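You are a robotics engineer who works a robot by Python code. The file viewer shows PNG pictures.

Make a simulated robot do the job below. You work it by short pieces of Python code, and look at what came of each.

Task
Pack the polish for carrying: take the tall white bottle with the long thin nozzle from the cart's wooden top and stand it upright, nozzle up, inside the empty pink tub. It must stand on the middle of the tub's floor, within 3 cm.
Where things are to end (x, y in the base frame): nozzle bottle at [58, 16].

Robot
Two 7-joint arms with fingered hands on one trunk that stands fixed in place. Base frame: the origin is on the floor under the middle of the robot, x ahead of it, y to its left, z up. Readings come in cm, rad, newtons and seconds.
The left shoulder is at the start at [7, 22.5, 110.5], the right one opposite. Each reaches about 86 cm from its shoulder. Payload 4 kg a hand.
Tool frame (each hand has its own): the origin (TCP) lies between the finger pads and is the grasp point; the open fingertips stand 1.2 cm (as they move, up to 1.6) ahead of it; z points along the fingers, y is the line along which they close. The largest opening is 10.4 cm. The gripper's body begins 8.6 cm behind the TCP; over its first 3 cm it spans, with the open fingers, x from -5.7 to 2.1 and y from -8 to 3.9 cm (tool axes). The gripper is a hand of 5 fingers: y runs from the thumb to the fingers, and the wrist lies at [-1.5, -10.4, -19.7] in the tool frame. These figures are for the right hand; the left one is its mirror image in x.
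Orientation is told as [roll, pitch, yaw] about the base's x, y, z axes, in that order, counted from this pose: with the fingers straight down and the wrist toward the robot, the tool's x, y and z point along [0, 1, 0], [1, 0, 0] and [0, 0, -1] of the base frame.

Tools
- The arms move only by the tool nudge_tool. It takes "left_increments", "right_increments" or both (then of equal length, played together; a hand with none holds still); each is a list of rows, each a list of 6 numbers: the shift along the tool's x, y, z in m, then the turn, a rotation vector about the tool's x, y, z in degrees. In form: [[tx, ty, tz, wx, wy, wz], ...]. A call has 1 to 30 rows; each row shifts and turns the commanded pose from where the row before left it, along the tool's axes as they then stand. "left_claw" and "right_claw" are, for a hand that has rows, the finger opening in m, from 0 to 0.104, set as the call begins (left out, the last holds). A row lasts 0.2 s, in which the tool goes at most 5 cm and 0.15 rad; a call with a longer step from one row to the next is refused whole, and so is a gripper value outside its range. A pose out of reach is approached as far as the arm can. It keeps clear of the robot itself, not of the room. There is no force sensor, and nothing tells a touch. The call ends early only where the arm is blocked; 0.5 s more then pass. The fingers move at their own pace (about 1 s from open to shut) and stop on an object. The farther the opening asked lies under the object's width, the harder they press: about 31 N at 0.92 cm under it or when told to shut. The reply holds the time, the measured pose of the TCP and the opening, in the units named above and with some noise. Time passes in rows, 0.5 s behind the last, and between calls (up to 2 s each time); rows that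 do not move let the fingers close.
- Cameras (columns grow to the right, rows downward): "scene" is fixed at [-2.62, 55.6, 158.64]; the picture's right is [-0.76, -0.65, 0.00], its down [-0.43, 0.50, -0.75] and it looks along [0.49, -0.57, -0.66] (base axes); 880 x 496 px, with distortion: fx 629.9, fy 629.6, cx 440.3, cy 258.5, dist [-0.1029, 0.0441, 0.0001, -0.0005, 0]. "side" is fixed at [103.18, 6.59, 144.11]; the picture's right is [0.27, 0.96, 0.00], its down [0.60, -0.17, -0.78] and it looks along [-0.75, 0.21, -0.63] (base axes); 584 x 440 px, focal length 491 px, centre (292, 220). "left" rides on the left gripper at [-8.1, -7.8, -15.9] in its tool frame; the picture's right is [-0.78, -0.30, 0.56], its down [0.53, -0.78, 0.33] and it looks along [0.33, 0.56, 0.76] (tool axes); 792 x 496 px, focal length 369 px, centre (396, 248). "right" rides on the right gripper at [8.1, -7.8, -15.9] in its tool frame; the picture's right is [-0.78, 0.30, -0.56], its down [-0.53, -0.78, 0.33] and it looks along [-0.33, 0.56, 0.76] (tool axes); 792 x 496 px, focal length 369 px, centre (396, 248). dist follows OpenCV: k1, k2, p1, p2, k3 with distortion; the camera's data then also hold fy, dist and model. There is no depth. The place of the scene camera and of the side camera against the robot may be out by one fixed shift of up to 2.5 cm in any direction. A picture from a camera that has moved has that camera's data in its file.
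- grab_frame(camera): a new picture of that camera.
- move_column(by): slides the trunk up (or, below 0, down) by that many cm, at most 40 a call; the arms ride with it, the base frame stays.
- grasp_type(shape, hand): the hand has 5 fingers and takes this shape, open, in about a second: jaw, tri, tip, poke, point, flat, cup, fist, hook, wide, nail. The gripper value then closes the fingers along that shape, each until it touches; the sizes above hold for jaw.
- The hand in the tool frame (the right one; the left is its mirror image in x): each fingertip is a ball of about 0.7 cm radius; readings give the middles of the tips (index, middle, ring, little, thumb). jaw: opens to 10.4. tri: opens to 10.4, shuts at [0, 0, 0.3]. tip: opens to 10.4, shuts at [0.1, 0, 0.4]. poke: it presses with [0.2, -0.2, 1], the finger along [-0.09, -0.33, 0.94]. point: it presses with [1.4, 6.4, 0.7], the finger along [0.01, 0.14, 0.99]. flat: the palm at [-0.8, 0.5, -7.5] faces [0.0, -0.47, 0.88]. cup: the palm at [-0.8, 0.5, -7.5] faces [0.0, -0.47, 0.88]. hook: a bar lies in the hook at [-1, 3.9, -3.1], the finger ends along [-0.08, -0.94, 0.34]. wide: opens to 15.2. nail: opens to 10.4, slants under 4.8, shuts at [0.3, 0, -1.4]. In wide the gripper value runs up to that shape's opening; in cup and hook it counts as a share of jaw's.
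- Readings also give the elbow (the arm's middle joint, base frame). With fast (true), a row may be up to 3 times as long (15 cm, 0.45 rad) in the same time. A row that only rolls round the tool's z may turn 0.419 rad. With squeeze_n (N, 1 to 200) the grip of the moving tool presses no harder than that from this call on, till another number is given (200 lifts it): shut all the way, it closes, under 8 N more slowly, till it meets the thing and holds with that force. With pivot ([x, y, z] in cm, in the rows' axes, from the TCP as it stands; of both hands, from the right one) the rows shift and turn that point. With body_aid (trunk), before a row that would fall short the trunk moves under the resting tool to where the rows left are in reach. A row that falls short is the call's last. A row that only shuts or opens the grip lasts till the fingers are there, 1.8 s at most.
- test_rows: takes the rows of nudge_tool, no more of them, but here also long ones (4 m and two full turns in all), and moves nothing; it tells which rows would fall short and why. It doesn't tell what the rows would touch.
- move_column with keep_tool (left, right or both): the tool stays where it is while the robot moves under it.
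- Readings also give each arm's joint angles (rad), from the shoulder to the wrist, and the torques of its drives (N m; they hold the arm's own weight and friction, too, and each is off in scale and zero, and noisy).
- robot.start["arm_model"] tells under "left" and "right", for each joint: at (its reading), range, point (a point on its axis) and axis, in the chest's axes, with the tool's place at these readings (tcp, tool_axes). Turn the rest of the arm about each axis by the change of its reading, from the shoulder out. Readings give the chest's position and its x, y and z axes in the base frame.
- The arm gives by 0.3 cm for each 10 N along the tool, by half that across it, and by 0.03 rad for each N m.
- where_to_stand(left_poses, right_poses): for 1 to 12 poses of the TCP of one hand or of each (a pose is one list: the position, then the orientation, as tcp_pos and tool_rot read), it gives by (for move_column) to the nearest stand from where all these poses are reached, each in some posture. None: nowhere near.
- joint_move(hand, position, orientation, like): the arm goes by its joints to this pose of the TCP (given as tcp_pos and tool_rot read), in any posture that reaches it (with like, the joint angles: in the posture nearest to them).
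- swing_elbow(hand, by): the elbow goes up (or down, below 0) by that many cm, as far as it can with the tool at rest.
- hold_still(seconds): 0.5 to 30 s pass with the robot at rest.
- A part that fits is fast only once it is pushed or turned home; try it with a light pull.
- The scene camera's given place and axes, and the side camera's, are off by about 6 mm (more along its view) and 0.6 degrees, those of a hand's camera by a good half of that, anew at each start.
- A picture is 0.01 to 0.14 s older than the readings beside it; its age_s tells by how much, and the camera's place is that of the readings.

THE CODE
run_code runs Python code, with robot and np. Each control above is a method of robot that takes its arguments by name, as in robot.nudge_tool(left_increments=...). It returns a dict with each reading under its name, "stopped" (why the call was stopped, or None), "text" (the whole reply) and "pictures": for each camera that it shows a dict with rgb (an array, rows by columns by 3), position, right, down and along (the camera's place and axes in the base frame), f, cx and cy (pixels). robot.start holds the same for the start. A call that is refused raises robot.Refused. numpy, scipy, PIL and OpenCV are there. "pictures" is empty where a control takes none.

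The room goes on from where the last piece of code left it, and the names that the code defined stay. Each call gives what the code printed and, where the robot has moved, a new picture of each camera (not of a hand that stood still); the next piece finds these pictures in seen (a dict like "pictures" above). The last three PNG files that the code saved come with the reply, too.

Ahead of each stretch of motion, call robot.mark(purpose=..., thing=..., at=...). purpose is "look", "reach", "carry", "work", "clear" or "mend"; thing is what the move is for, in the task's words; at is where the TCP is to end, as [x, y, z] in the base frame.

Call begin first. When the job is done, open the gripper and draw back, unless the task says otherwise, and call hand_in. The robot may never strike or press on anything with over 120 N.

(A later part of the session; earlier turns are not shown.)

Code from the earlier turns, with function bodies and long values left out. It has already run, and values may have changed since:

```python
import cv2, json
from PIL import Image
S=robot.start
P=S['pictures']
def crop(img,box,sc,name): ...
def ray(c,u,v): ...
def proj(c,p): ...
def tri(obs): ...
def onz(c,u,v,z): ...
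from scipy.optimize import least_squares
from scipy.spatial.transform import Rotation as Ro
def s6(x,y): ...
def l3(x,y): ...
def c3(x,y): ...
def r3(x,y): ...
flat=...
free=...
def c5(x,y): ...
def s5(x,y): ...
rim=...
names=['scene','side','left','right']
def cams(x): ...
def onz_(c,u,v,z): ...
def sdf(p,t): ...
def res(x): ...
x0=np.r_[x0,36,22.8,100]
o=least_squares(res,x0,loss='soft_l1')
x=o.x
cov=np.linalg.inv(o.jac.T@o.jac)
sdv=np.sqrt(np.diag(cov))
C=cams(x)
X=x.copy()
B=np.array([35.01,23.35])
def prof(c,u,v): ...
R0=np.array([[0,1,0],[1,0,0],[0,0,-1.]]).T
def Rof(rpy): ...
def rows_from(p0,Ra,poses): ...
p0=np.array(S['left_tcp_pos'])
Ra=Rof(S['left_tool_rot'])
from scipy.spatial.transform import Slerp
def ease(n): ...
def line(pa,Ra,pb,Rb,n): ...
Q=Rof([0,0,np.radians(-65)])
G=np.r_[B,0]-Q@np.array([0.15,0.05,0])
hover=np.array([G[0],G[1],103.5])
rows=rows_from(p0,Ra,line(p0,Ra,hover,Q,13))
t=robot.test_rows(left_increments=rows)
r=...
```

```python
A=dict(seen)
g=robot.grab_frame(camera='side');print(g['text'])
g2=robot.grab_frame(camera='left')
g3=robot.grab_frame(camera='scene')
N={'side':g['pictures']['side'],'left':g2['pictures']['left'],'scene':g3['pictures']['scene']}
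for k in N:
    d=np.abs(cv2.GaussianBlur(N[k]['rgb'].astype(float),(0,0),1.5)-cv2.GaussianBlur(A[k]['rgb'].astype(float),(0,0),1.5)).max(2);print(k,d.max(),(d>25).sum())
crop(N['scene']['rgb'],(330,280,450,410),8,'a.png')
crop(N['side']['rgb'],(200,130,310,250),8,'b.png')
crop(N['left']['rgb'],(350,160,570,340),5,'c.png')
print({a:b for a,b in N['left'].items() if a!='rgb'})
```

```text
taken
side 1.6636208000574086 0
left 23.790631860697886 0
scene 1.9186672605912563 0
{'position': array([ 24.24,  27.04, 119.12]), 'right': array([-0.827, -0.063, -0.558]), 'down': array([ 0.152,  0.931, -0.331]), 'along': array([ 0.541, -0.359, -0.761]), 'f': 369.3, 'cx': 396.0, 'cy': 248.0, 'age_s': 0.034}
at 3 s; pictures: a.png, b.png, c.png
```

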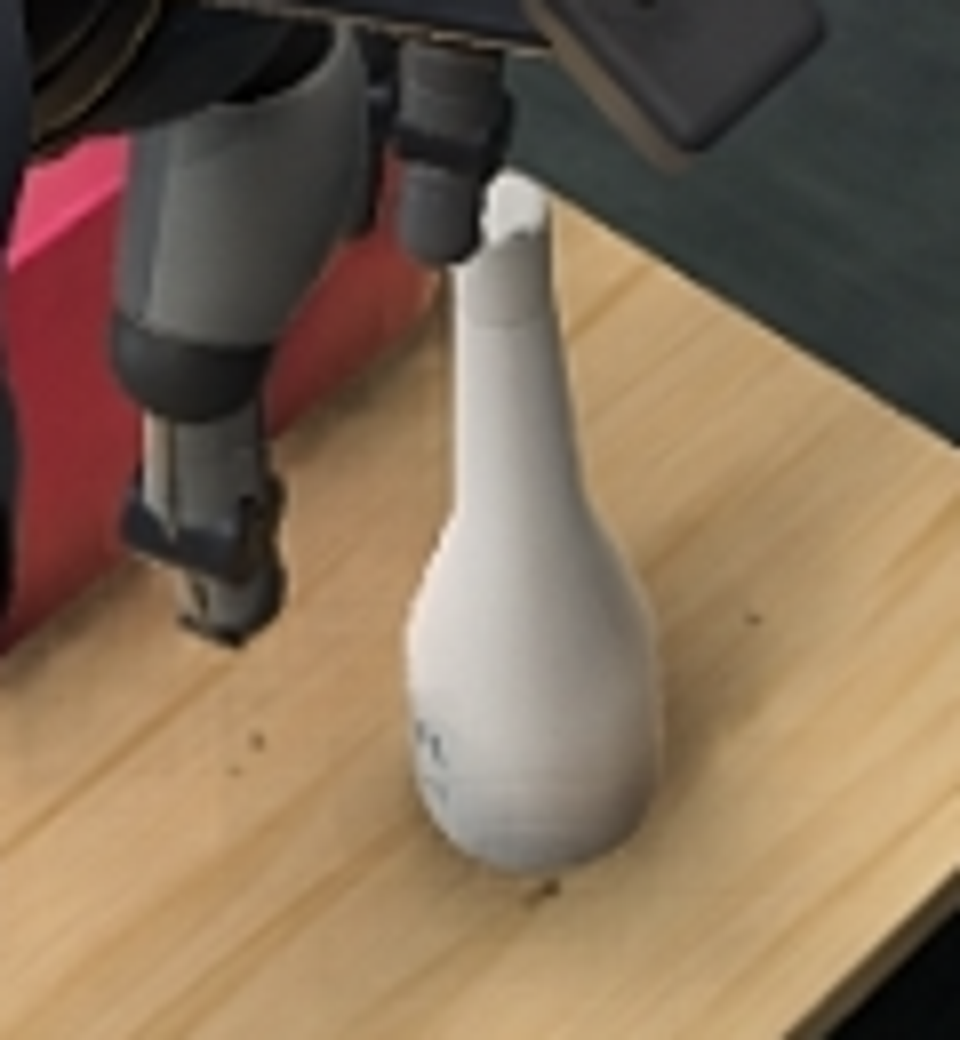

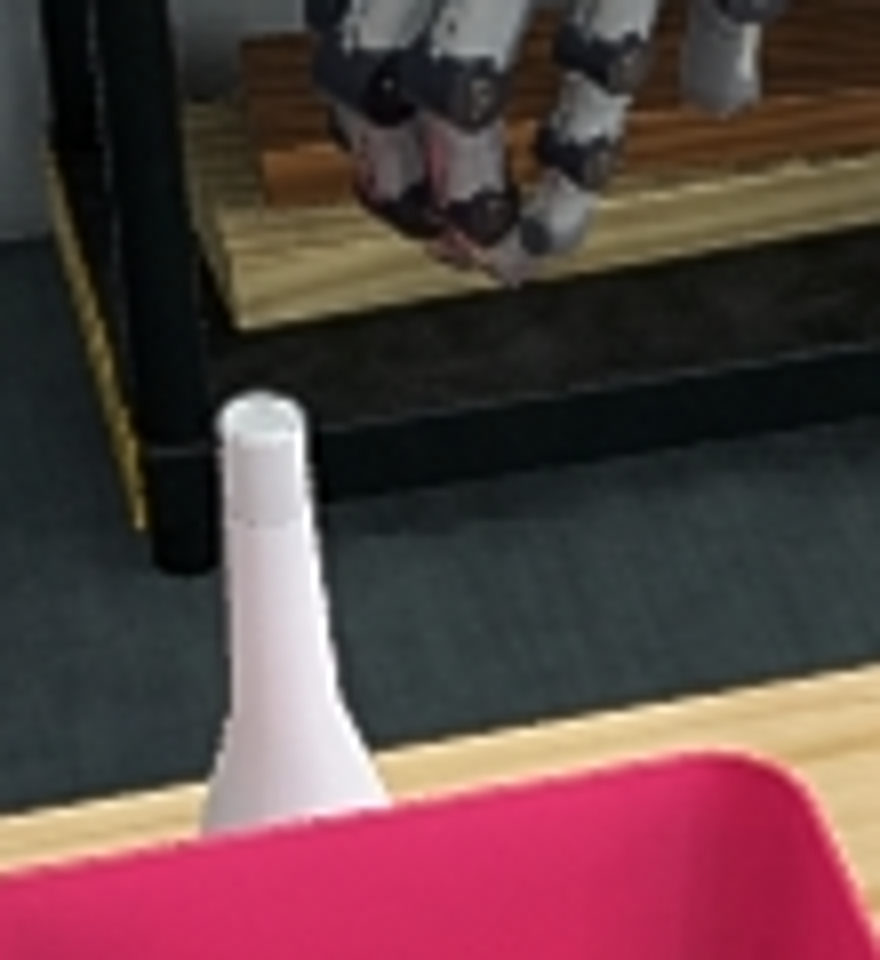

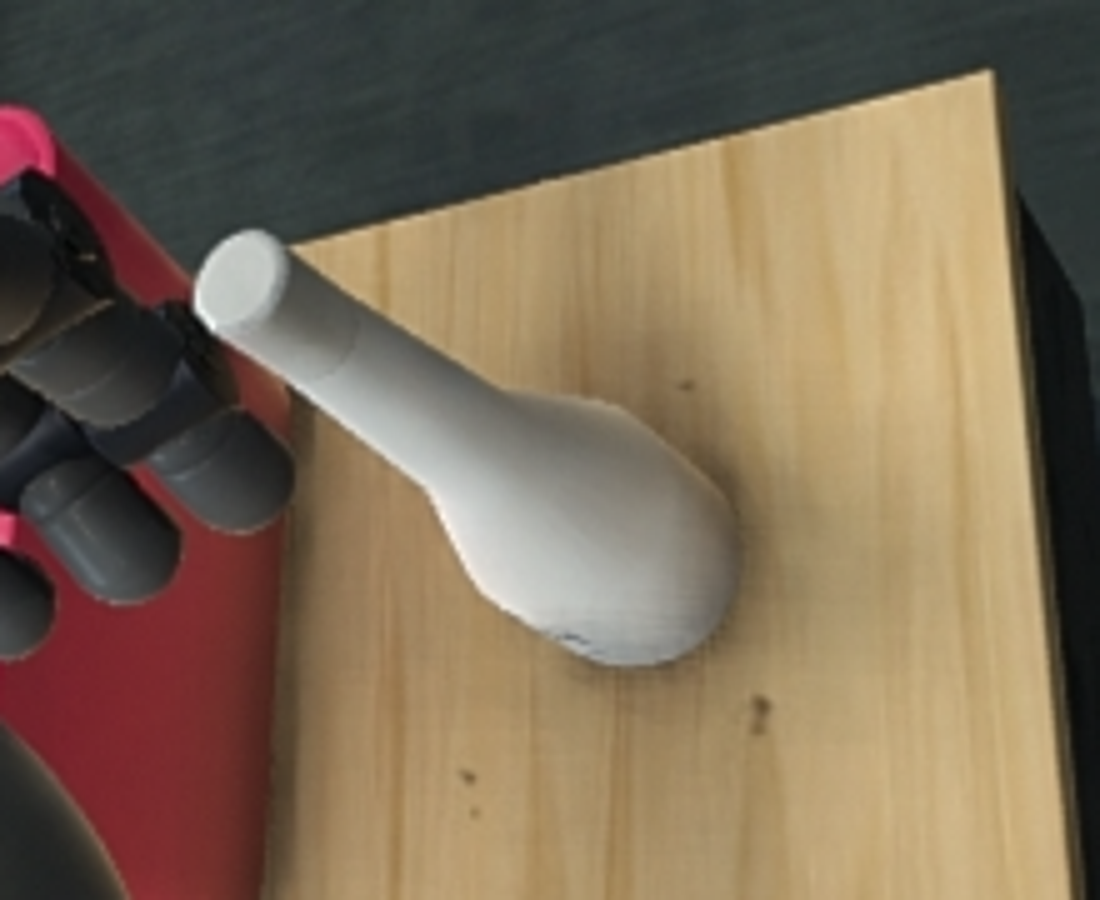

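```python
def corr(c):
    c=dict(c)
    # carry the fitted mount error along with the hand
    R1=np.array([P['left'][a] for a in('right','down','along')]).T
    R2=np.array([c[a] for a in('right','down','along')]).T
    M=R2@R1.T
    c['position']=np.array(c['position'])+M@X[12:15]
    rr=Ro.from_rotvec(M@X[15:18])
    for a in('right','down','along'):c[a]=rr.apply(np.array(c[a],float))
    return c
Lc=corr(N['left'])
def l5(x,y):return (350+x/5,160+y/5)
obs=[(C['scene'],330+497/8,280+207/8),(C['side'],200+261/8,130+416/8),(Lc,*l5(240,281))]
print('all',tri(obs),'fixed',tri(obs[:2]),'side+left',tri(obs[1:]))
print('left ray at 99.5',onz(Lc,*l5(240,281),99.5),onz(N['left'],*l5(240,281),99.5))
print('corner',onz(Lc,*l5(992,68),84.6),'knot',onz(Lc,*l5(468,776),84.6),onz(Lc,*l5(476,812),84.6))
print('knot2',onz(Lc,*l5(686,385),84.6),onz(C['scene'],330+753/8,280+619/8,84.6))
```

```text
all (array([38.14, 15.8 , 99.5 ]), [0.46, 0.1, 0.38]) fixed (array([38.01, 15.97, 99.34]), [0.25, 0.25]) side+left (array([38.25, 15.61, 99.71]), [0.11, 0.11])
left ray at 99.5 [38.38 15.36 99.5 ] [38.2  15.32 99.5 ]
corner [30.72  5.72 84.6 ] knot [42.3  19.48 84.6 ] [42.1  20.24 84.6 ]
knot2 [37.33 11.48 84.6 ] [37.38 10.96 84.6 ]
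at 3 s; pictures: none, as the robot has not moved
```

```python
R1=np.array([P['left'][a] for a in('right','down','along')]).T
R2=np.array([N['left'][a] for a in('right','down','along')]).T
M=R2@R1.T
n0=len(X)
def cam2(x):
    c=dict(N['left']);c['position']=np.array(c['position'])+M@x[12:15]+x[n0:n0+3]
    rr=Ro.from_rotvec(M@x[15:18]+x[n0+3:n0+6])
    for a in('right','down','along'):c[a]=rr.apply(np.array(c[a],float))
    return c
def res2(x):
    r=list(res(x[:n0]));Cc=cams(x);c=cam2(x);z=x[27]
    r+=list(x[n0:n0+3]/.08)+list(x[n0+3:n0+6]/.003)
    F=x[35:35+2*len(flat)].reshape(-1,2)
    for i,uv in((12,l5(992,68)),(13,l5(468,776)),(14,l5(476,812))):r+=list((proj(c,[*F[i],z])[0]-uv)/.6)
    k=x[n0+6:n0+8];r+=list((proj(c,[*k,z])[0]-l5(686,385))/.6)+list((proj(Cc['scene'],[*k,z])[0]-(330+753/8,280+619/8))/.6)
    k=x[n0+8:n0+10];r+=list((proj(c,[*k,z])[0]-l5(761,707))/.8)+list((proj(Cc['scene'],[*k,z])[0]-(330+549/8,280+888/8))/.8)
    p=[x[n0+10],x[n0+11],x[n0-1]]
    for cc,uv in((Cc['scene'],(330+497/8,280+207/8)),(Cc['side'],(200+261/8,130+416/8)),(c,l5(240,281))):r+=list((proj(cc,p)[0]-uv)/.6)
    return np.array(r)
o2=least_squares(res2,np.r_[X,np.zeros(6),37.3,11.2,36,18,38.2,15.6],loss='soft_l1');x=o2.x
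print(o2.cost,x[:24].reshape(4,6),x[24:35],'cap',x[n0+10:],x[n0-1],'old',x[n0-3:n0]);print(o2.fun[-26:].round(1))
C=cams(x);Lc=cam2(x);X2=x.copy()
B=x[n0+10:n0+12].copy();ZT=x[27];ZC=x[n0-1]
tp=np.array(r['left_tcp_pos']);Rt=Rof(r['left_tool_rot'])
def overlay(c,box,s,name,B,z0,tips=None):
    im=np.array(Image.fromarray(c['rgb']).crop(box).resize(((box[2]-box[0])*s,(box[3]-box[1])*s),Image.BICUBIC))
    th=np.linspace(0,2*np.pi,40)
    for h,rad in((0,2.1),(4.1,2.22),(8,1.08),(12.3,.88),(ZC-ZT,.85)):
        uv=(proj(c,np.c_[B[0]+rad*np.cos(th),B[1]+rad*np.sin(th),np.full(40,z0+h)])-box[:2])*s
        cv2.polylines(im,[uv.astype(np.int32)],True,(0,255,0),1)
    if tips is not None:
        for p in tips:
            uv=(proj(c,p)[0]-box[:2])*s;cv2.circle(im,tuple(int(v) for v in uv),int(.7*c['f']*s/((p-c['position'])@c['along'])),(255,255,0),1)
    Image.fromarray(im).save(name)
tips=[tp+Rt@np.array(f) for f in r['left_fingertips']]
overlay(Lc,(300,160,570,440),4,'a.png',B,ZT,tips)
c=dict(C['scene']);c['rgb']=N['scene']['rgb'];overlay(c,(330,280,450,410),8,'b.png',B,ZT,tips)
c=dict(C['side']);c['rgb']=N['side']['rgb'];overlay(c,(200,120,310,250),8,'c.png',B,ZT,tips)
```

```text
40.354121585987144 [[ 0.039 -0.15   0.099 -0.002  0.003 -0.007]
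 [-0.093  0.216 -0.151 -0.     0.002 -0.003]
 [-0.086  0.255 -0.028  0.001 -0.006 -0.   ]
 [ 0.122 -0.097  0.045 -0.002 -0.     0.   ]] [-0.604  0.576 -0.511 84.637 95.706 58.045 15.793 -0.001 11.929  8.457  2.085] cap [38.407 15.724] 99.65455000777123 old [35.082 23.436 99.655]
[ 0.1 -0.1 -0.2 -2.  -0.1 -0.2  0.1 -0.2 -0.5 -0.3 -0.3 -0.3  0.2 -0.4 -0.8  0.2  0.  -0.4 -0.5  0.5  2.3 -8.1 -0.5  0.9  0.3  8.8]
at 3 s; pictures: a.png, b.png, c.png
```

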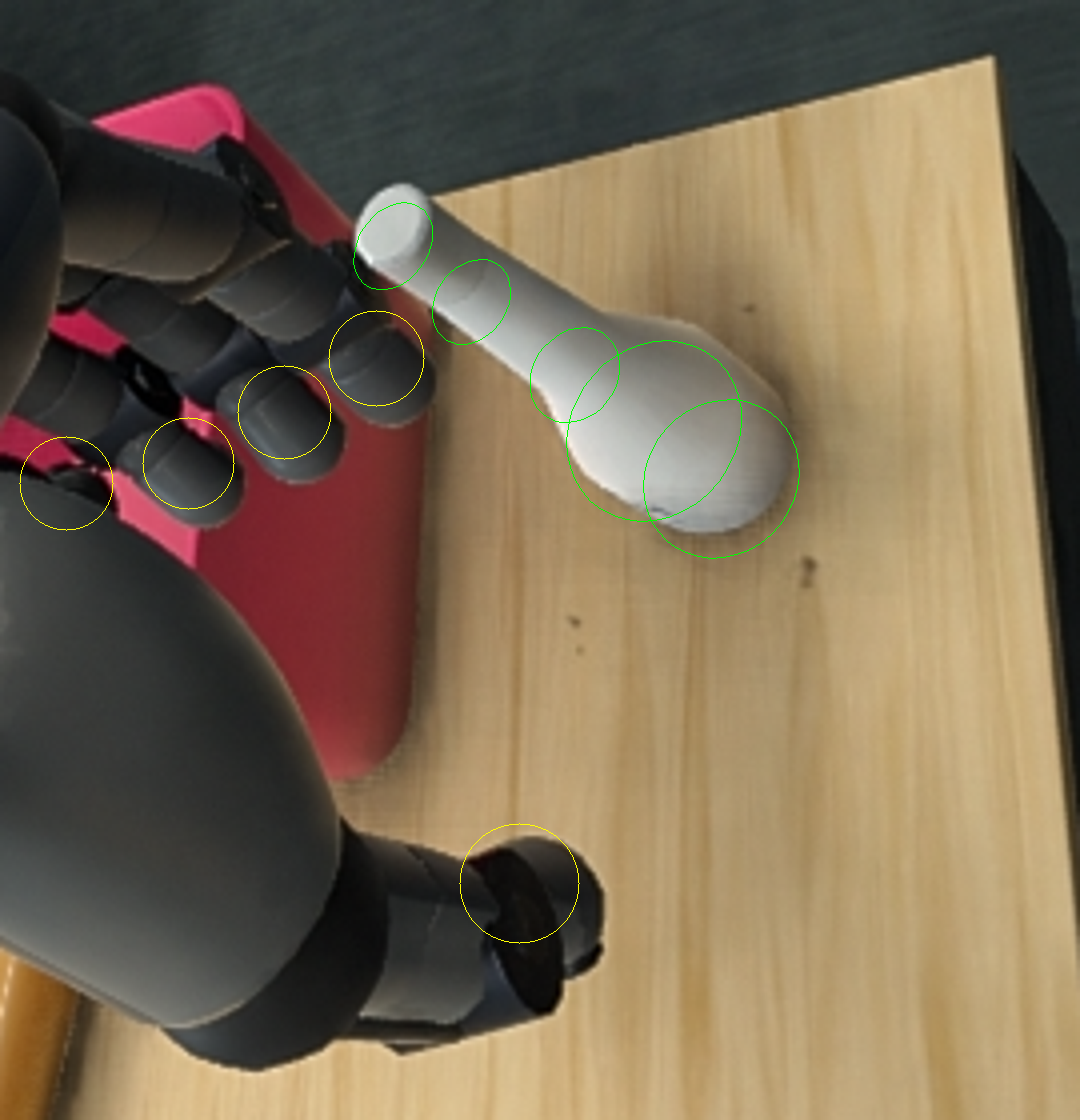

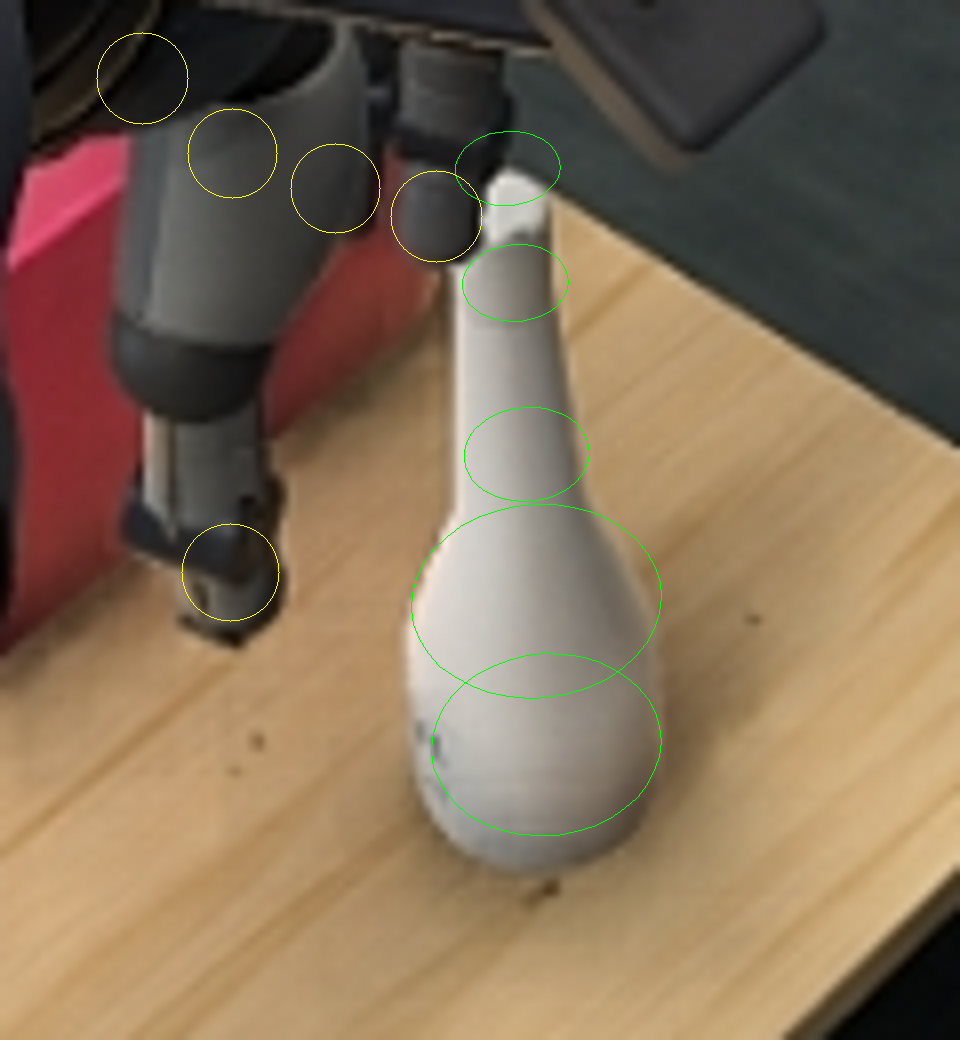

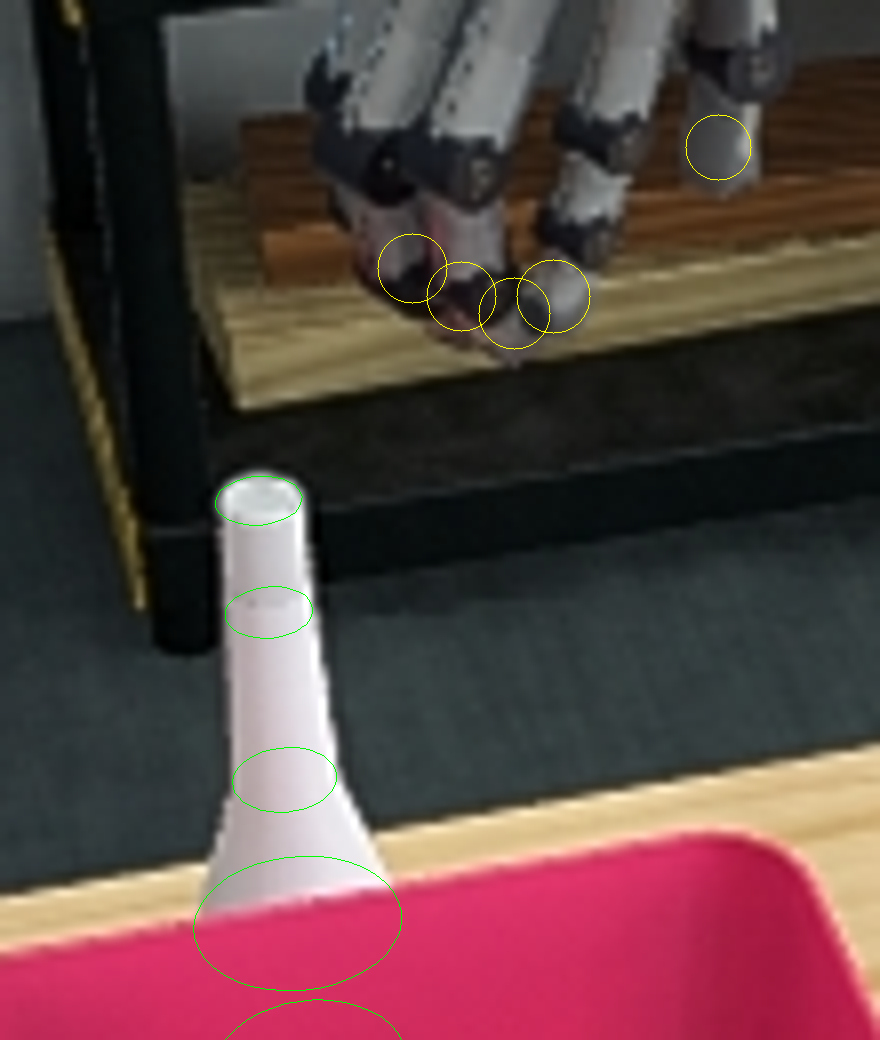

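```python
print({k:(A[k]['age_s'],N[k]['age_s']) for k in N})
robot.mark(purpose='look',thing='nozzle bottle',at=[float(v) for v in hover])
h=robot.hold_still(seconds=1.0);print(h['clock'],h['left_tcp_pos'])
N2={k:robot.grab_frame(camera=k)['pictures'][k] for k in('scene','side','left')}
for k in N2:
    d=np.abs(cv2.GaussianBlur(N[k]['rgb'].astype(float),(0,0),1.5)-cv2.GaussianBlur(N2[k]['rgb'].astype(float),(0,0),1.5)).max(2);print(k,d.max(),(d>25).sum(),N2[k]['age_s'])
crop(N2['scene']['rgb'],(330,250,480,410),7,'a.png')
crop(N2['side']['rgb'],(170,130,310,260),7,'b.png')
crop(N2['left']['rgb'],(330,120,570,340),5,'c.png')
```

```text
{'side': (0.067, 0.067), 'left': (0.034, 0.034), 'scene': (0.095, 0.095)}
4.1 [35.03, 23.1, 103.49]
scene 142.272593699903 1884 0.096
side 186.33881298093957 1044 0.069
left 52.50796940782547 522 0.036
at 4 s; pictures: scene, side, a.png, b.png, c.png
```

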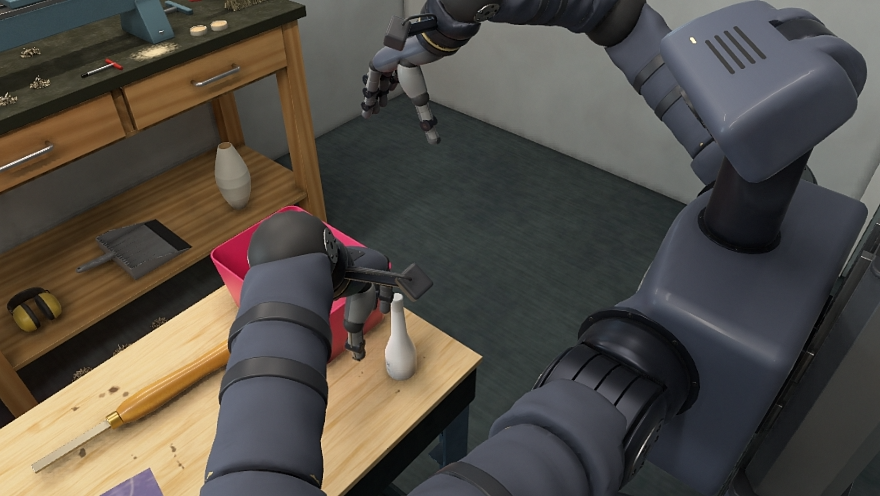

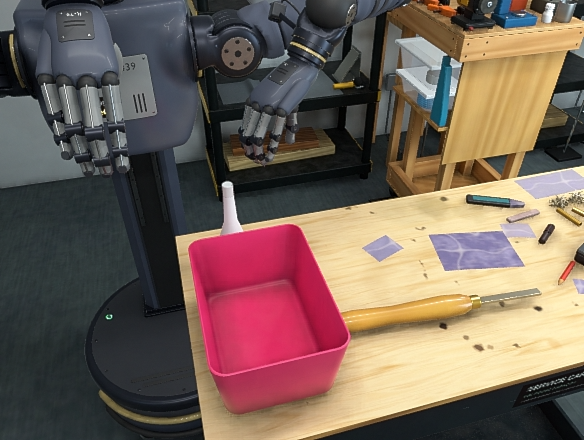

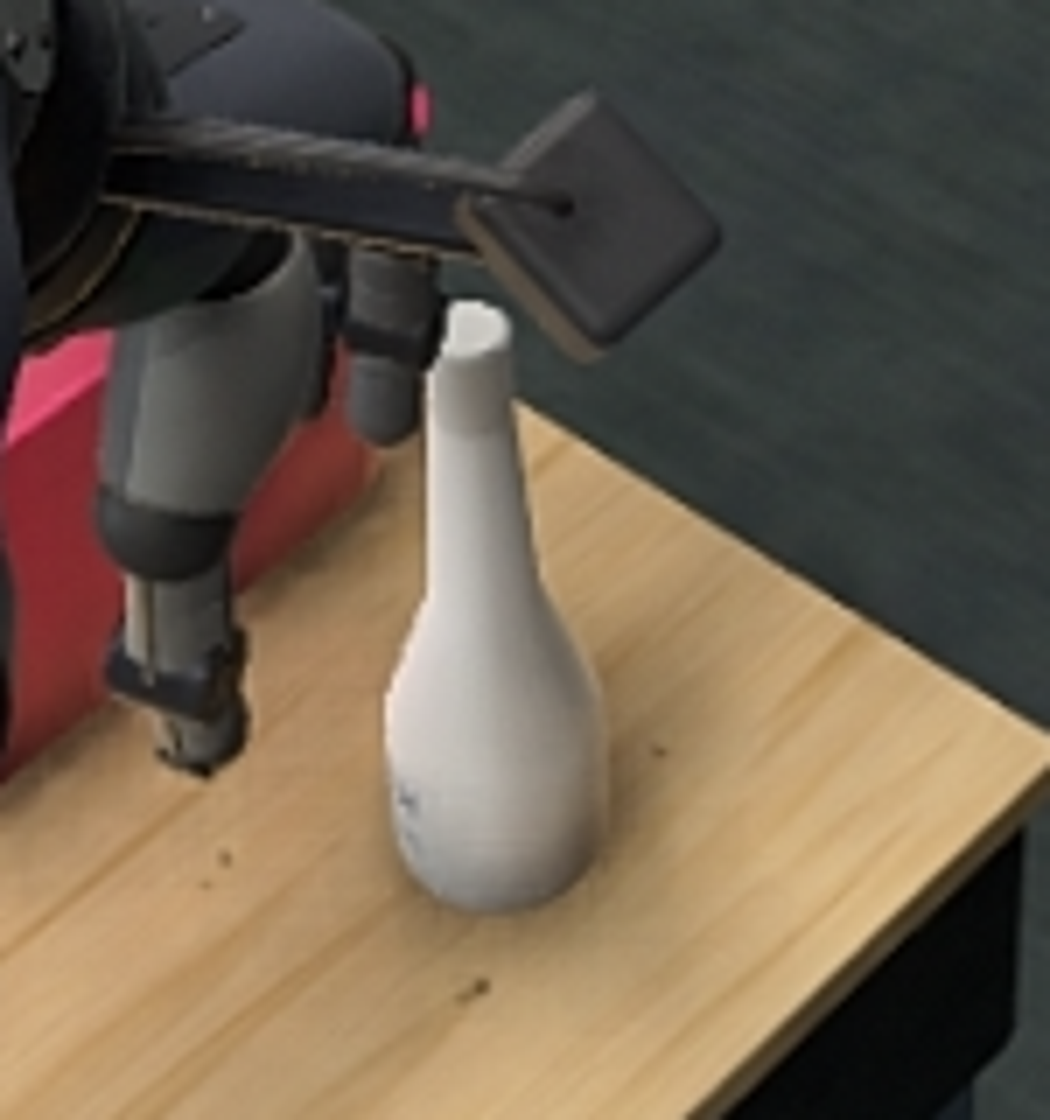

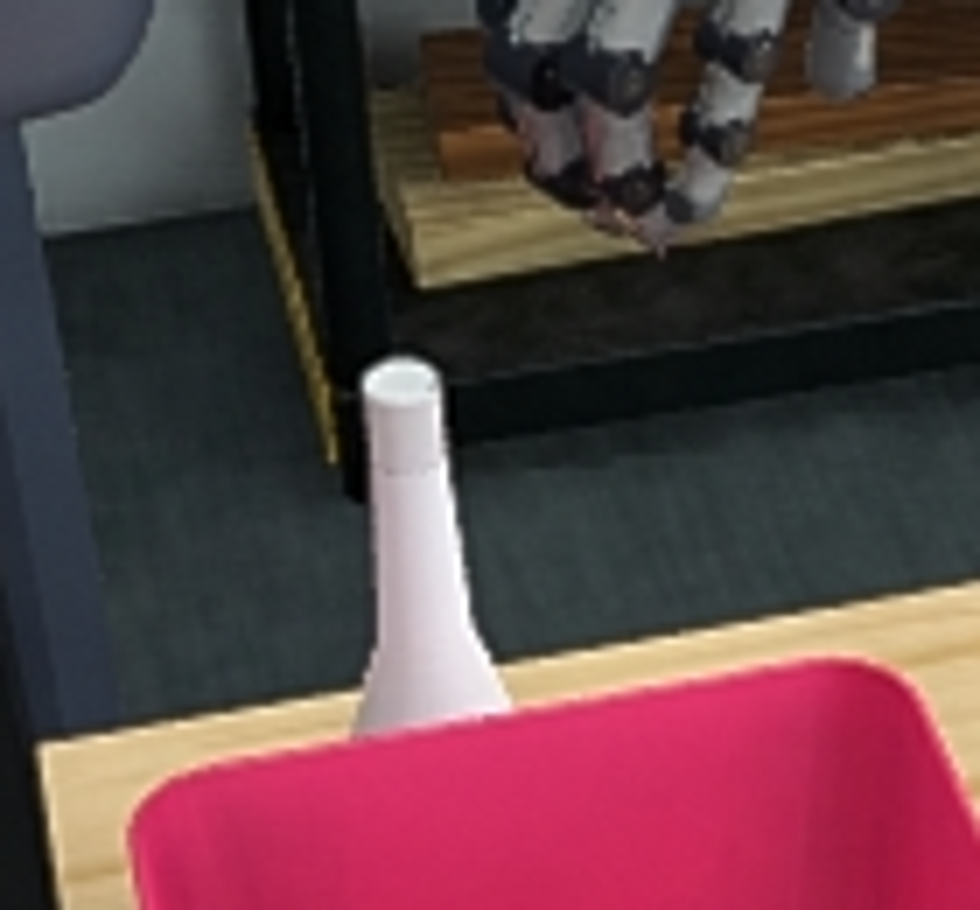

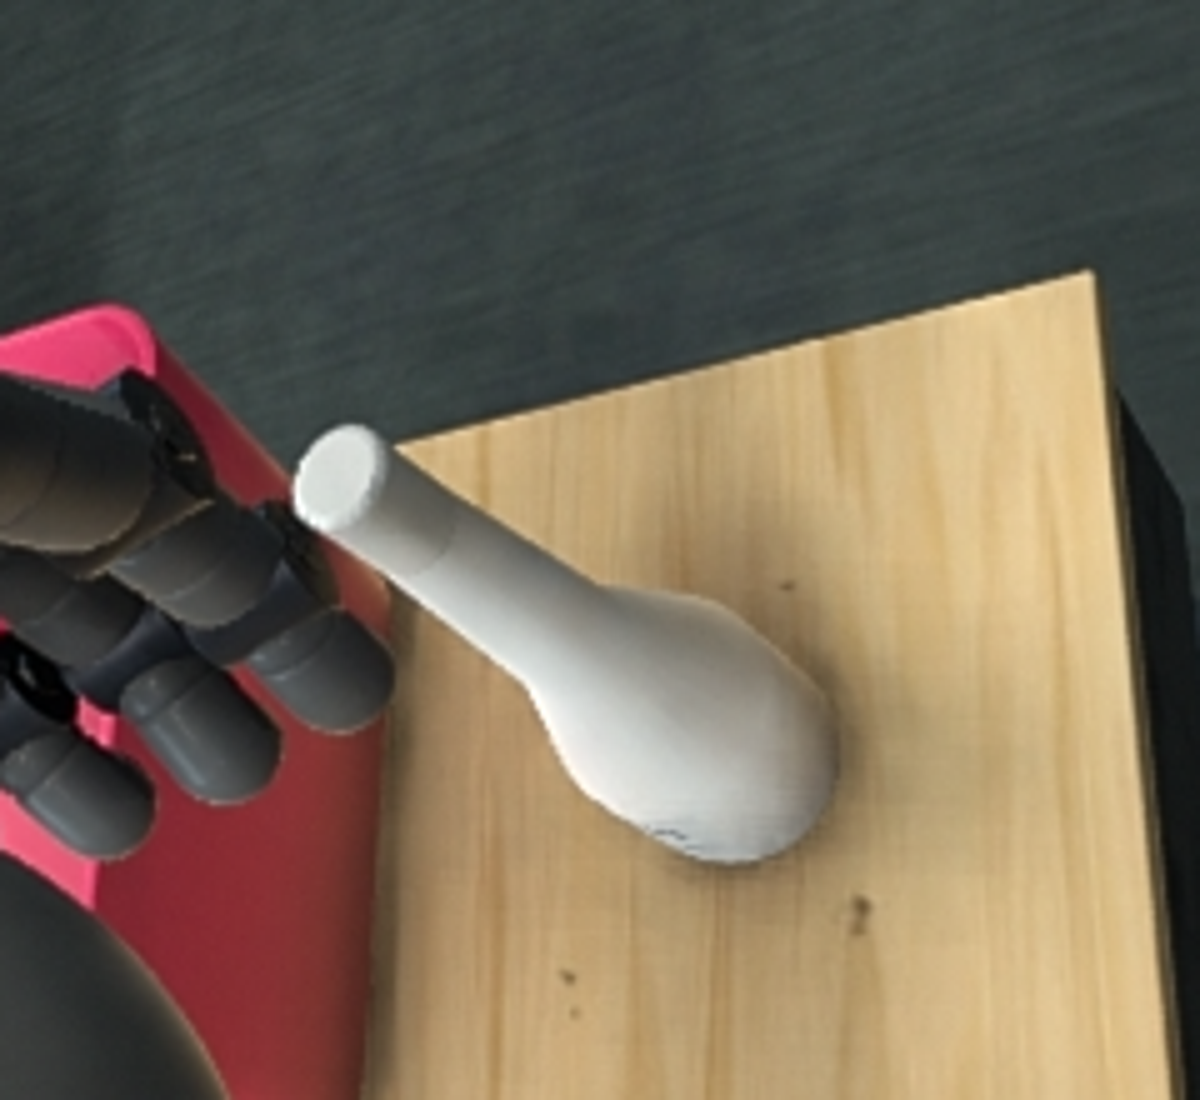

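```python
capobs=dict(scene=(330+469/7,250+329/7),side=(170+401/7,130+382/7),left=(330+340/5,120+477/5))
def res3(x):
    r=list(res2(x)[:-6]);Cc=cams(x);c=cam2(x);p=[x[n0+10],x[n0+11],x[n0-1]]
    for cc,uv in((Cc['scene'],capobs['scene']),(Cc['side'],capobs['side']),(c,capobs['left'])):r+=list((proj(cc,p)[0]-uv)/.6)
    return np.array(r)
o3=least_squares(res3,X2,loss='soft_l1');x=o3.x
print(o3.cost,x[:24].reshape(4,6),x[24:35],'cap',x[n0+10:],x[n0-1]);print(o3.fun[-26:].round(1))
C=cams(x);Lc=cam2(x);X3=x.copy();Lc['rgb']=N2['left']['rgb']
B=x[n0+10:n0+12].copy();ZT=x[27];ZC=x[n0-1]
overlay(Lc,(300,160,570,440),4,'a.png',B,ZT,tips)
c=dict(C['scene']);c['rgb']=N2['scene']['rgb'];overlay(c,(330,280,450,410),8,'b.png',B,ZT,tips)
G=np.r_[B,0]-Q@np.array([0.15,0.05,0]);print(G)
```

```text
20.4523358704543 [[ 0.04  -0.043  0.003 -0.005  0.001 -0.008]
 [-0.092  0.11  -0.068 -0.     0.003 -0.004]
 [ 0.159  0.221  0.056  0.005 -0.001 -0.001]
 [ 0.198 -0.008 -0.031 -0.002 -0.001  0.001]] [-0.567  0.789 -0.791 84.641 95.697 58.127 15.91  -0.001 11.921  8.434  2.06 ] cap [38.671 15.037] 99.51530542831777
[ 0.  -0.5  0.4 -0.5 -0.1 -0.3  0.   0.1 -0.2  0.1  0.   0.1  0.2 -0.2 -0.4 -0.   0.1 -0.2 -0.2  0.1 -0.   0.5  0.1  0.  -0.1 -0.2]
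[38.514 15.019  0.   ]
at 4 s; pictures: a.png, b.png
```

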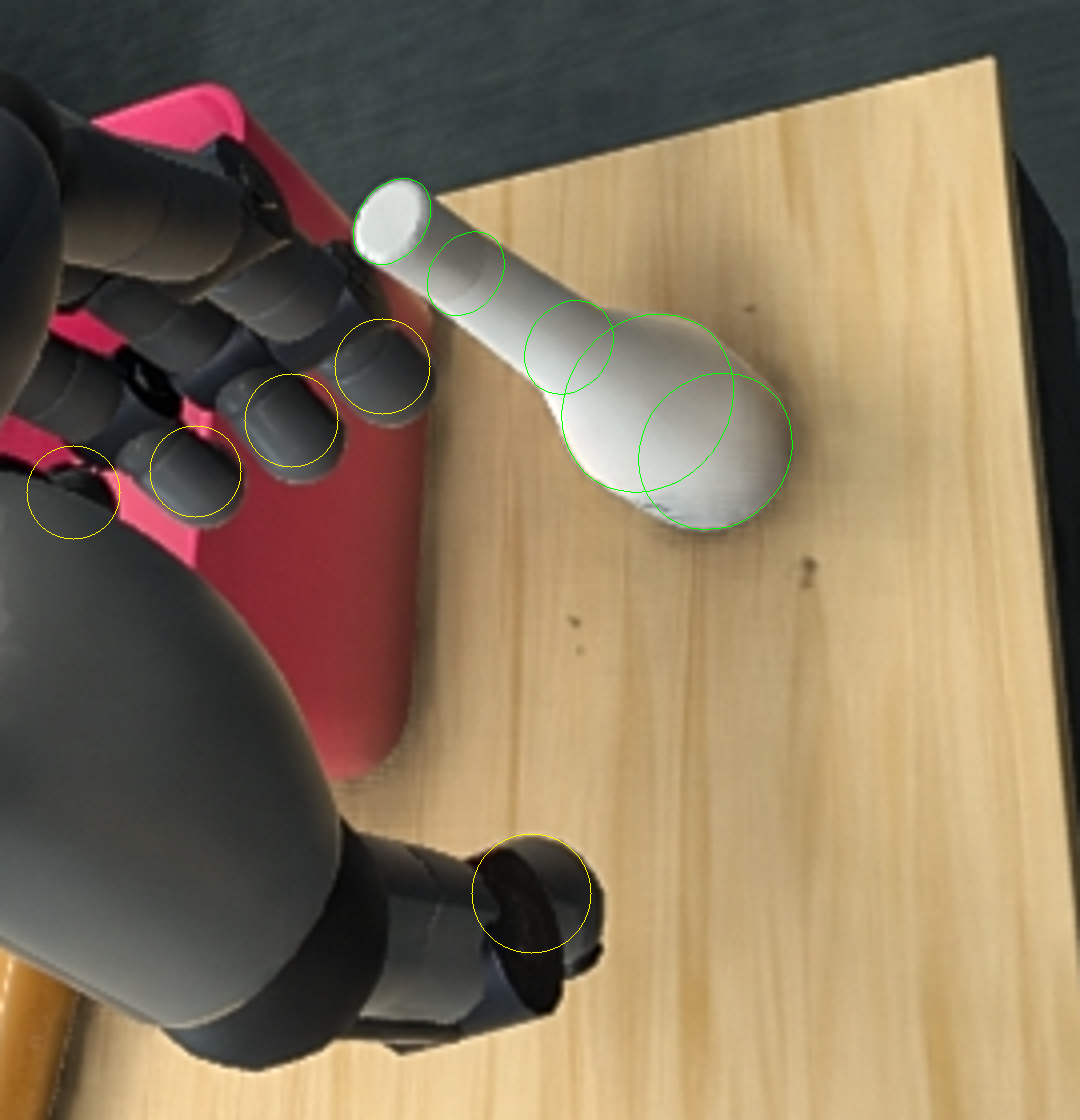

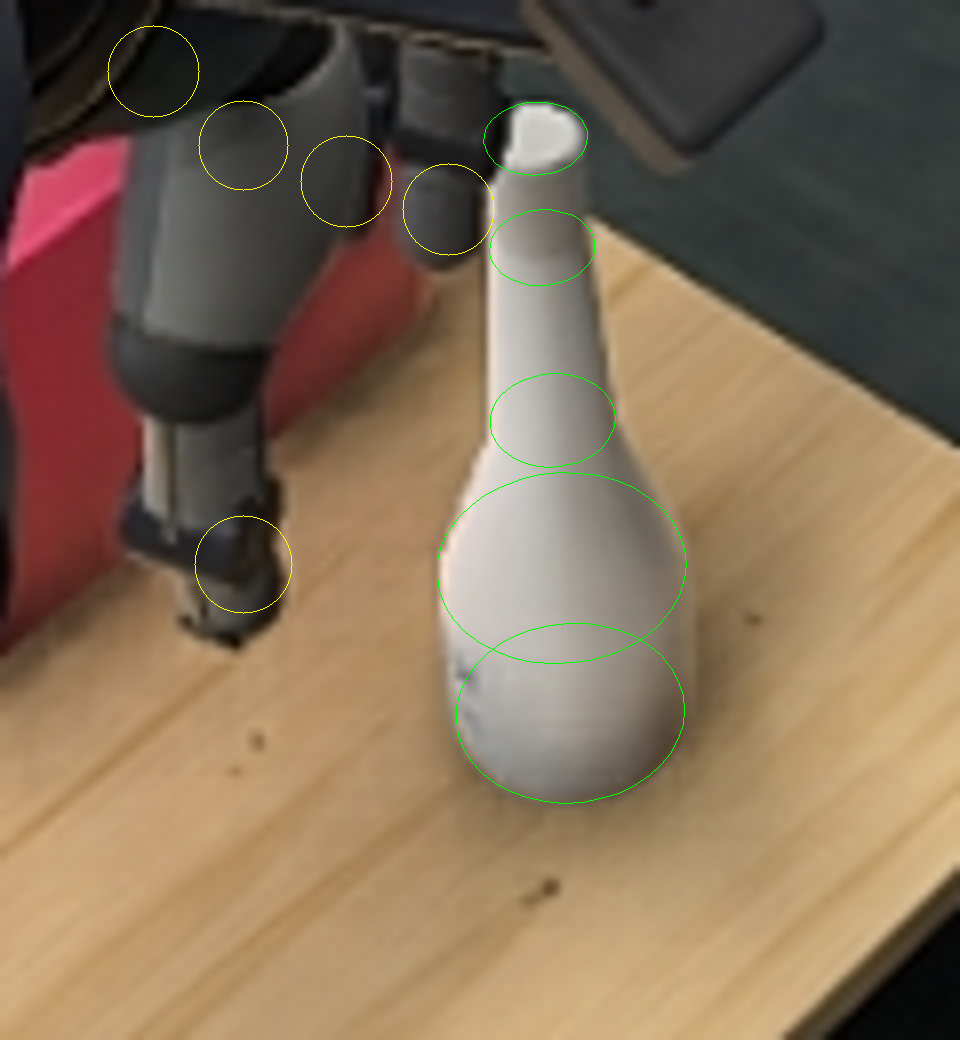

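```python
def sm(t):
    t=np.clip(t,0,1);return 3*t**2-2*t**3
grasp=np.array([G[0],G[1],95.8]);n=11
poses=[]
for i in range(1,n+1):
    t=i/n;p=hover.copy()
    p[:2]+=(grasp[:2]-hover[:2])*sm(t/0.6);p[2]+=(grasp[2]-hover[2])*sm((t-0.38)/0.62)
    poses.append((p,Q))
print(np.array([p for p,_ in poses]))
rows=rows_from(hover,Q,poses)
t=robot.test_rows(left_increments=rows);print(t['text'])
if 'every row is in reach' in t['text']:
    robot.mark(purpose='reach',thing='nozzle bottle',at=[float(v) for v in grasp])
    r=robot.nudge_tool(left_increments=rows);print(r['text'])
    cmd=(grasp,Q)
```

```text
[[ 35.08   22.817 103.5  ]
 [ 35.658  21.505 103.5  ]
 [ 36.435  19.741 103.5  ]
 [ 37.257  17.873 103.5  ]
 [ 37.973  16.248 103.193]
 [ 38.429  15.213 102.148]
 [ 38.514  15.019 100.639]
 [ 38.514  15.019  98.959]
 [ 38.514  15.019  97.398]
 [ 38.514  15.019  96.248]
 [ 38.514  15.019  95.8  ]]
every row is in reach
left fingertips at the last pose, as now bent (base frame): [[39.6, 11.3, 95.3], [41.2, 12.0, 95.3], [42.7, 12.6, 95.7], [44.1, 13.2, 96.8], [37.0, 18.4, 95.4]]
clock: 6.7
left_tcp_pos: [38.59, 15.01, 95.67]
left_tool_rot: [-0.002, 0.001, -1.134]
left_width: 6.1
left_shape: jaw
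left_fingertips: [[-0.54, 3.75, 0.48], [1.1, 3.8, 0.36], [2.73, 3.78, 0.01], [4.15, 3.92, -1.08], [0.01, -3.78, 0.34]]
left_joint angles: [-0.482, 2.257, 0.48, 2.327, 2.166, -0.468, -0.293]
left_joint torques: [12.71, 5.56, 7.13, -4.01, 0.13, 0.9, 0.11]
left_elbow: [18.9, 47.58, 128.69]
right_tcp_pos: [49.42, 1.8, 115.71]
right_tool_rot: [-0.001, -0.001, -0.002]
right_width: 10.38
right_shape: jaw
right_fingertips: [[0.6, 5.79, 0.25], [-1.05, 5.94, 0.35], [-2.78, 5.96, 0.03], [-4.29, 5.77, -1.9], [0.01, -5.94, 0.2]]
right_joint angles: [2.039, 0.257, -1.332, 1.644, -1.731, 1.773, -1.789]
right_joint torques: [15.56, 2.22, 6.68, -2.06, -0.76, -0.02, 0.2]
right_elbow: [35.63, -29.23, 125.52]
left joints allow a turn about the tool's z of: [2.094, -0.175]
trunk travel left (down, up): [-60.0, 34.0]
chest position: [0.07, 0.01, 110.52]
chest axes: [[1.0, 0.0, -0.0002], [0.0, 1.0, 0.0], [0.0002, 0.0, 1.0]]
at 7 s; pictures: scene, left, side
```

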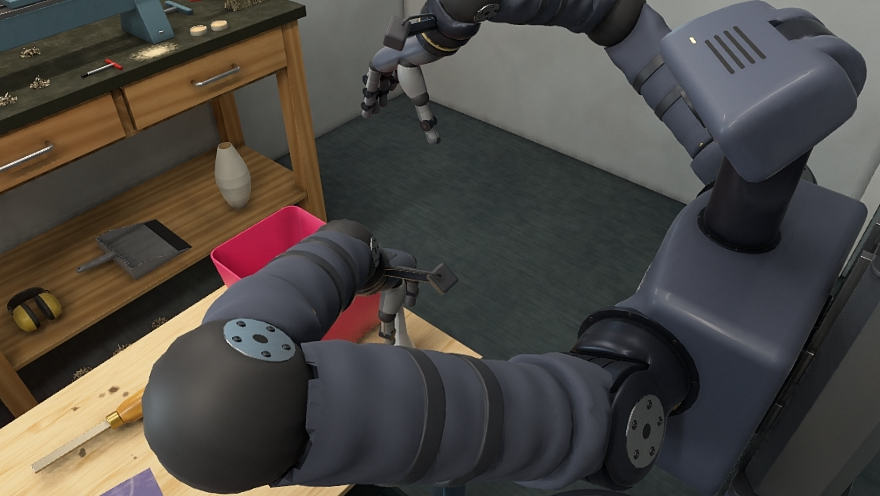

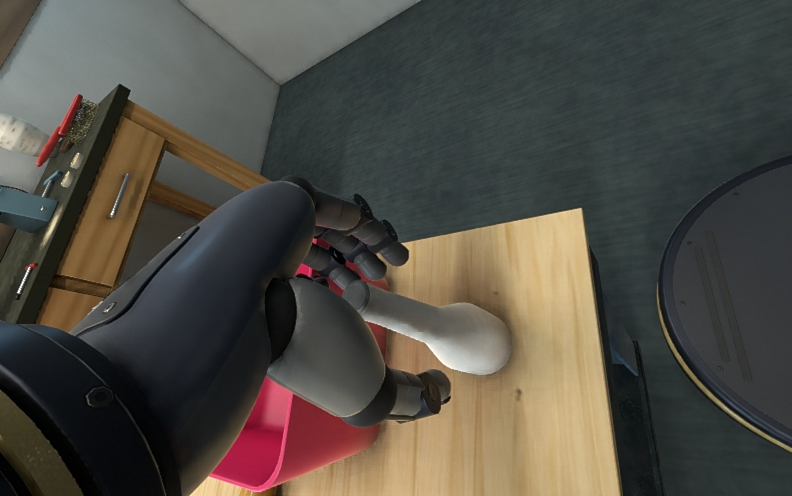

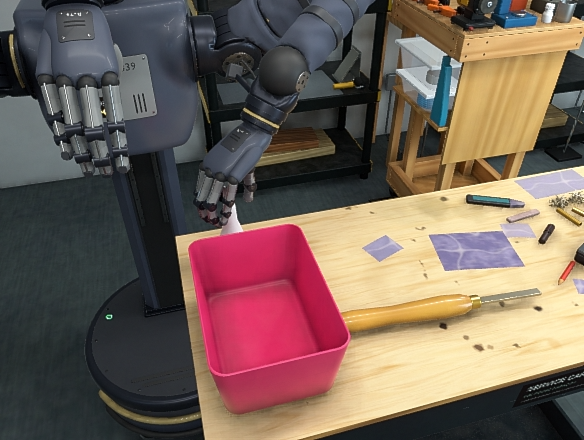

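```python
def corr(c):
    c=dict(c);R2=np.array([c[a] for a in('right','down','along')]).T;M=R2@R1.T
    c['position']=np.array(c['position'])+M@X3[12:15];rr=Ro.from_rotvec(M@X3[15:18])
    for a in('right','down','along'):c[a]=rr.apply(np.array(c[a],float))
    return c
def tipsof(r):
    tp=np.array(r['left_tcp_pos']);Rt=Rof(r['left_tool_rot']);return [tp+Rt@np.array(f) for f in r['left_fingertips']]
Lg=corr(seen['left'])
overlay(Lg,(300,200,560,440),4,'a.png',B,ZT,tipsof(r))
T=np.array([58.05,15.9]);place=np.r_[T-(Q@np.array([0.15,0.05,0]))[:2],96.1]
ps=[([grasp[0],grasp[1],110],Q),([48,15.5,110],Q),([place[0],place[1],110],Q),(place,Q),([place[0],place[1],108],Q)]
print(robot.test_rows(left_increments=rows_from(grasp,Q,ps))['text'])
```

```text
every row is in reach
left fingertips at the last pose, as now bent (base frame): [[59.0, 12.2, 107.6], [60.6, 12.9, 107.6], [62.0, 13.5, 108.0], [63.4, 14.1, 109.1], [56.4, 19.3, 107.7]]
at 7 s; pictures: scene, side, a.png
```

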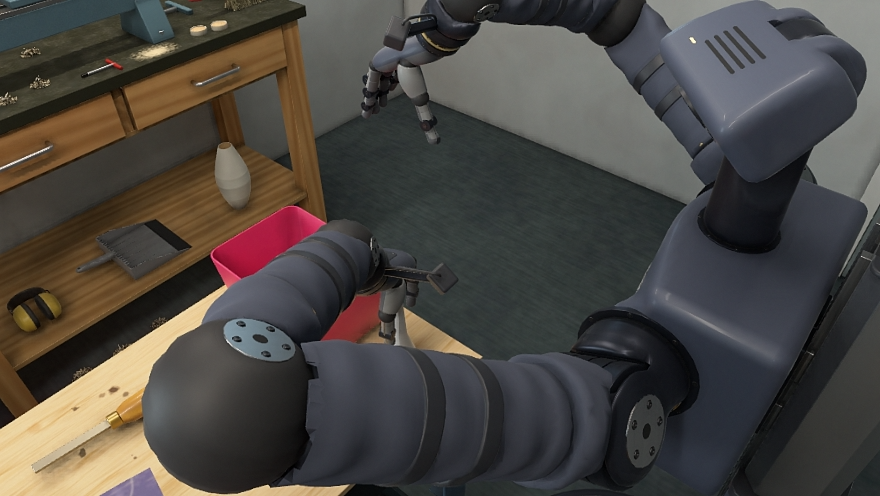

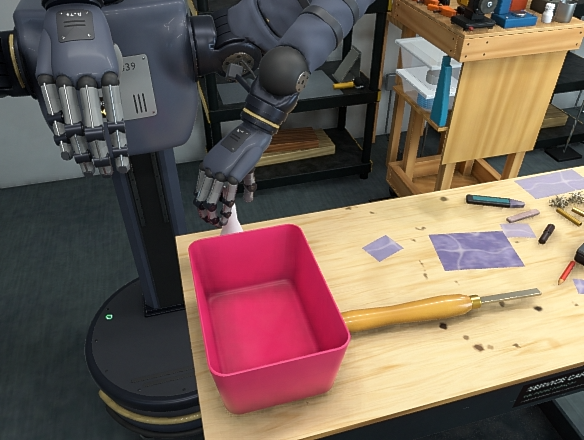

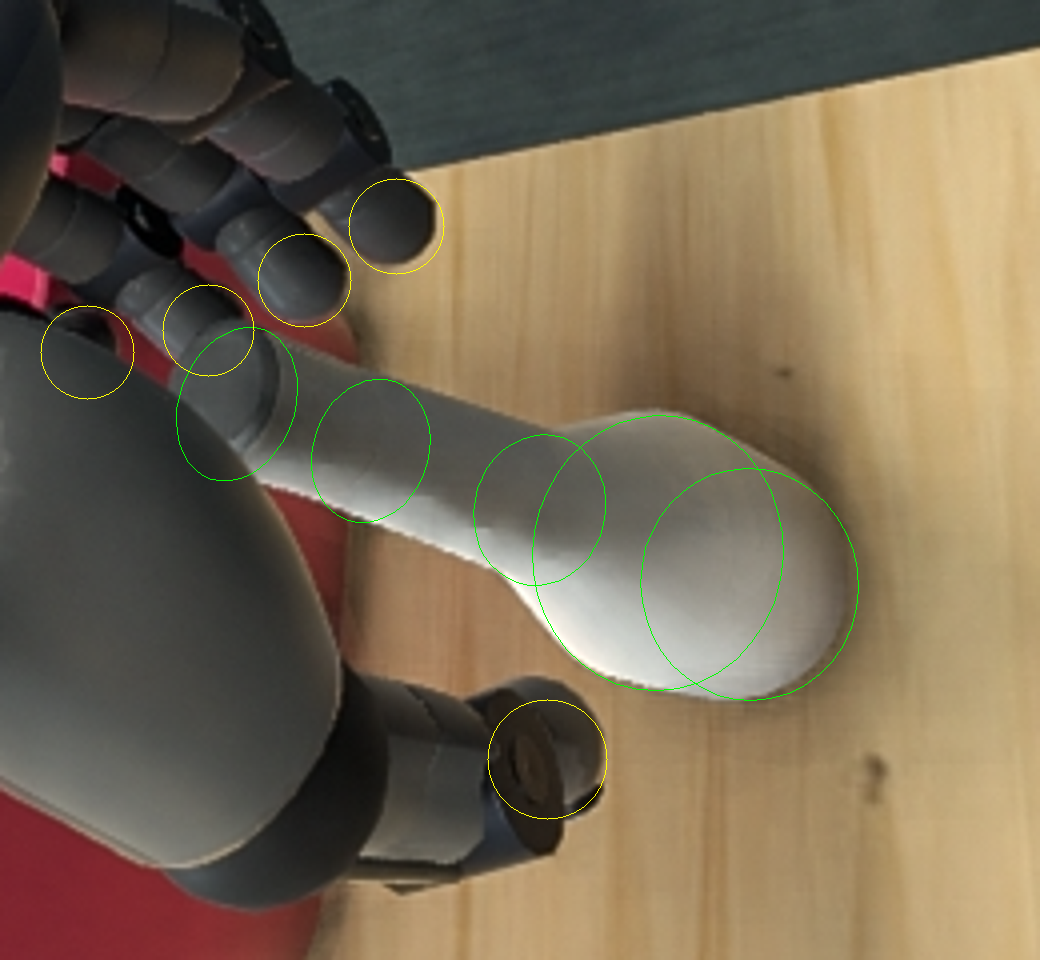

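```python
r=robot.nudge_tool(left_increments=[[0,0,0,0,0,0]],left_claw=0.0,squeeze_n=15);print(r['text'])
rg=r
Lg=corr(robot.grab_frame(camera='left')['pictures']['left'])
overlay(Lg,(300,200,560,440),4,'a.png',B,ZT,tipsof(r))
```

```text
clock: 9.0
left_tcp_pos: [38.59, 15.02, 95.69]
left_tool_rot: [0.0, 0.001, -1.134]
left_width: 1.21
left_shape: jaw
left_fingertips: [[-0.56, 0.89, 0.36], [1.11, 0.74, 0.39], [2.63, 0.46, 0.1], [4.42, 4.27, -1.15], [0.01, -2.07, 0.33]]
left_joint angles: [-0.48, 2.257, 0.48, 2.327, 2.166, -0.468, -0.293]
left_joint torques: [11.55, 4.91, 7.63, -3.91, 0.19, 0.68, 0.09]
left_elbow: [18.9, 47.58, 128.69]
right_tcp_pos: [49.42, 1.81, 115.7]
right_tool_rot: [-0.001, -0.001, -0.002]
right_width: 10.38
right_shape: jaw
right_fingertips: [[0.6, 5.79, 0.25], [-1.05, 5.94, 0.35], [-2.78, 5.96, 0.03], [-4.29, 5.77, -1.9], [0.01, -5.94, 0.2]]
right_joint angles: [2.039, 0.257, -1.332, 1.644, -1.731, 1.773, -1.789]
right_joint torques: [15.93, 1.62, 6.75, -1.62, -0.79, -0.07, 0.12]
right_elbow: [35.63, -29.23, 125.52]
left joints allow a turn about the tool's z of: [2.094, -0.175]
trunk travel left (down, up): [-60.0, 34.0]
chest position: [0.07, 0.03, 110.52]
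chest axes: [[1.0, 0.0, -0.0002], [0.0, 1.0, -0.0001], [0.0002, 0.0001, 1.0]]
at 9 s; pictures: scene, left, side, a.png
```

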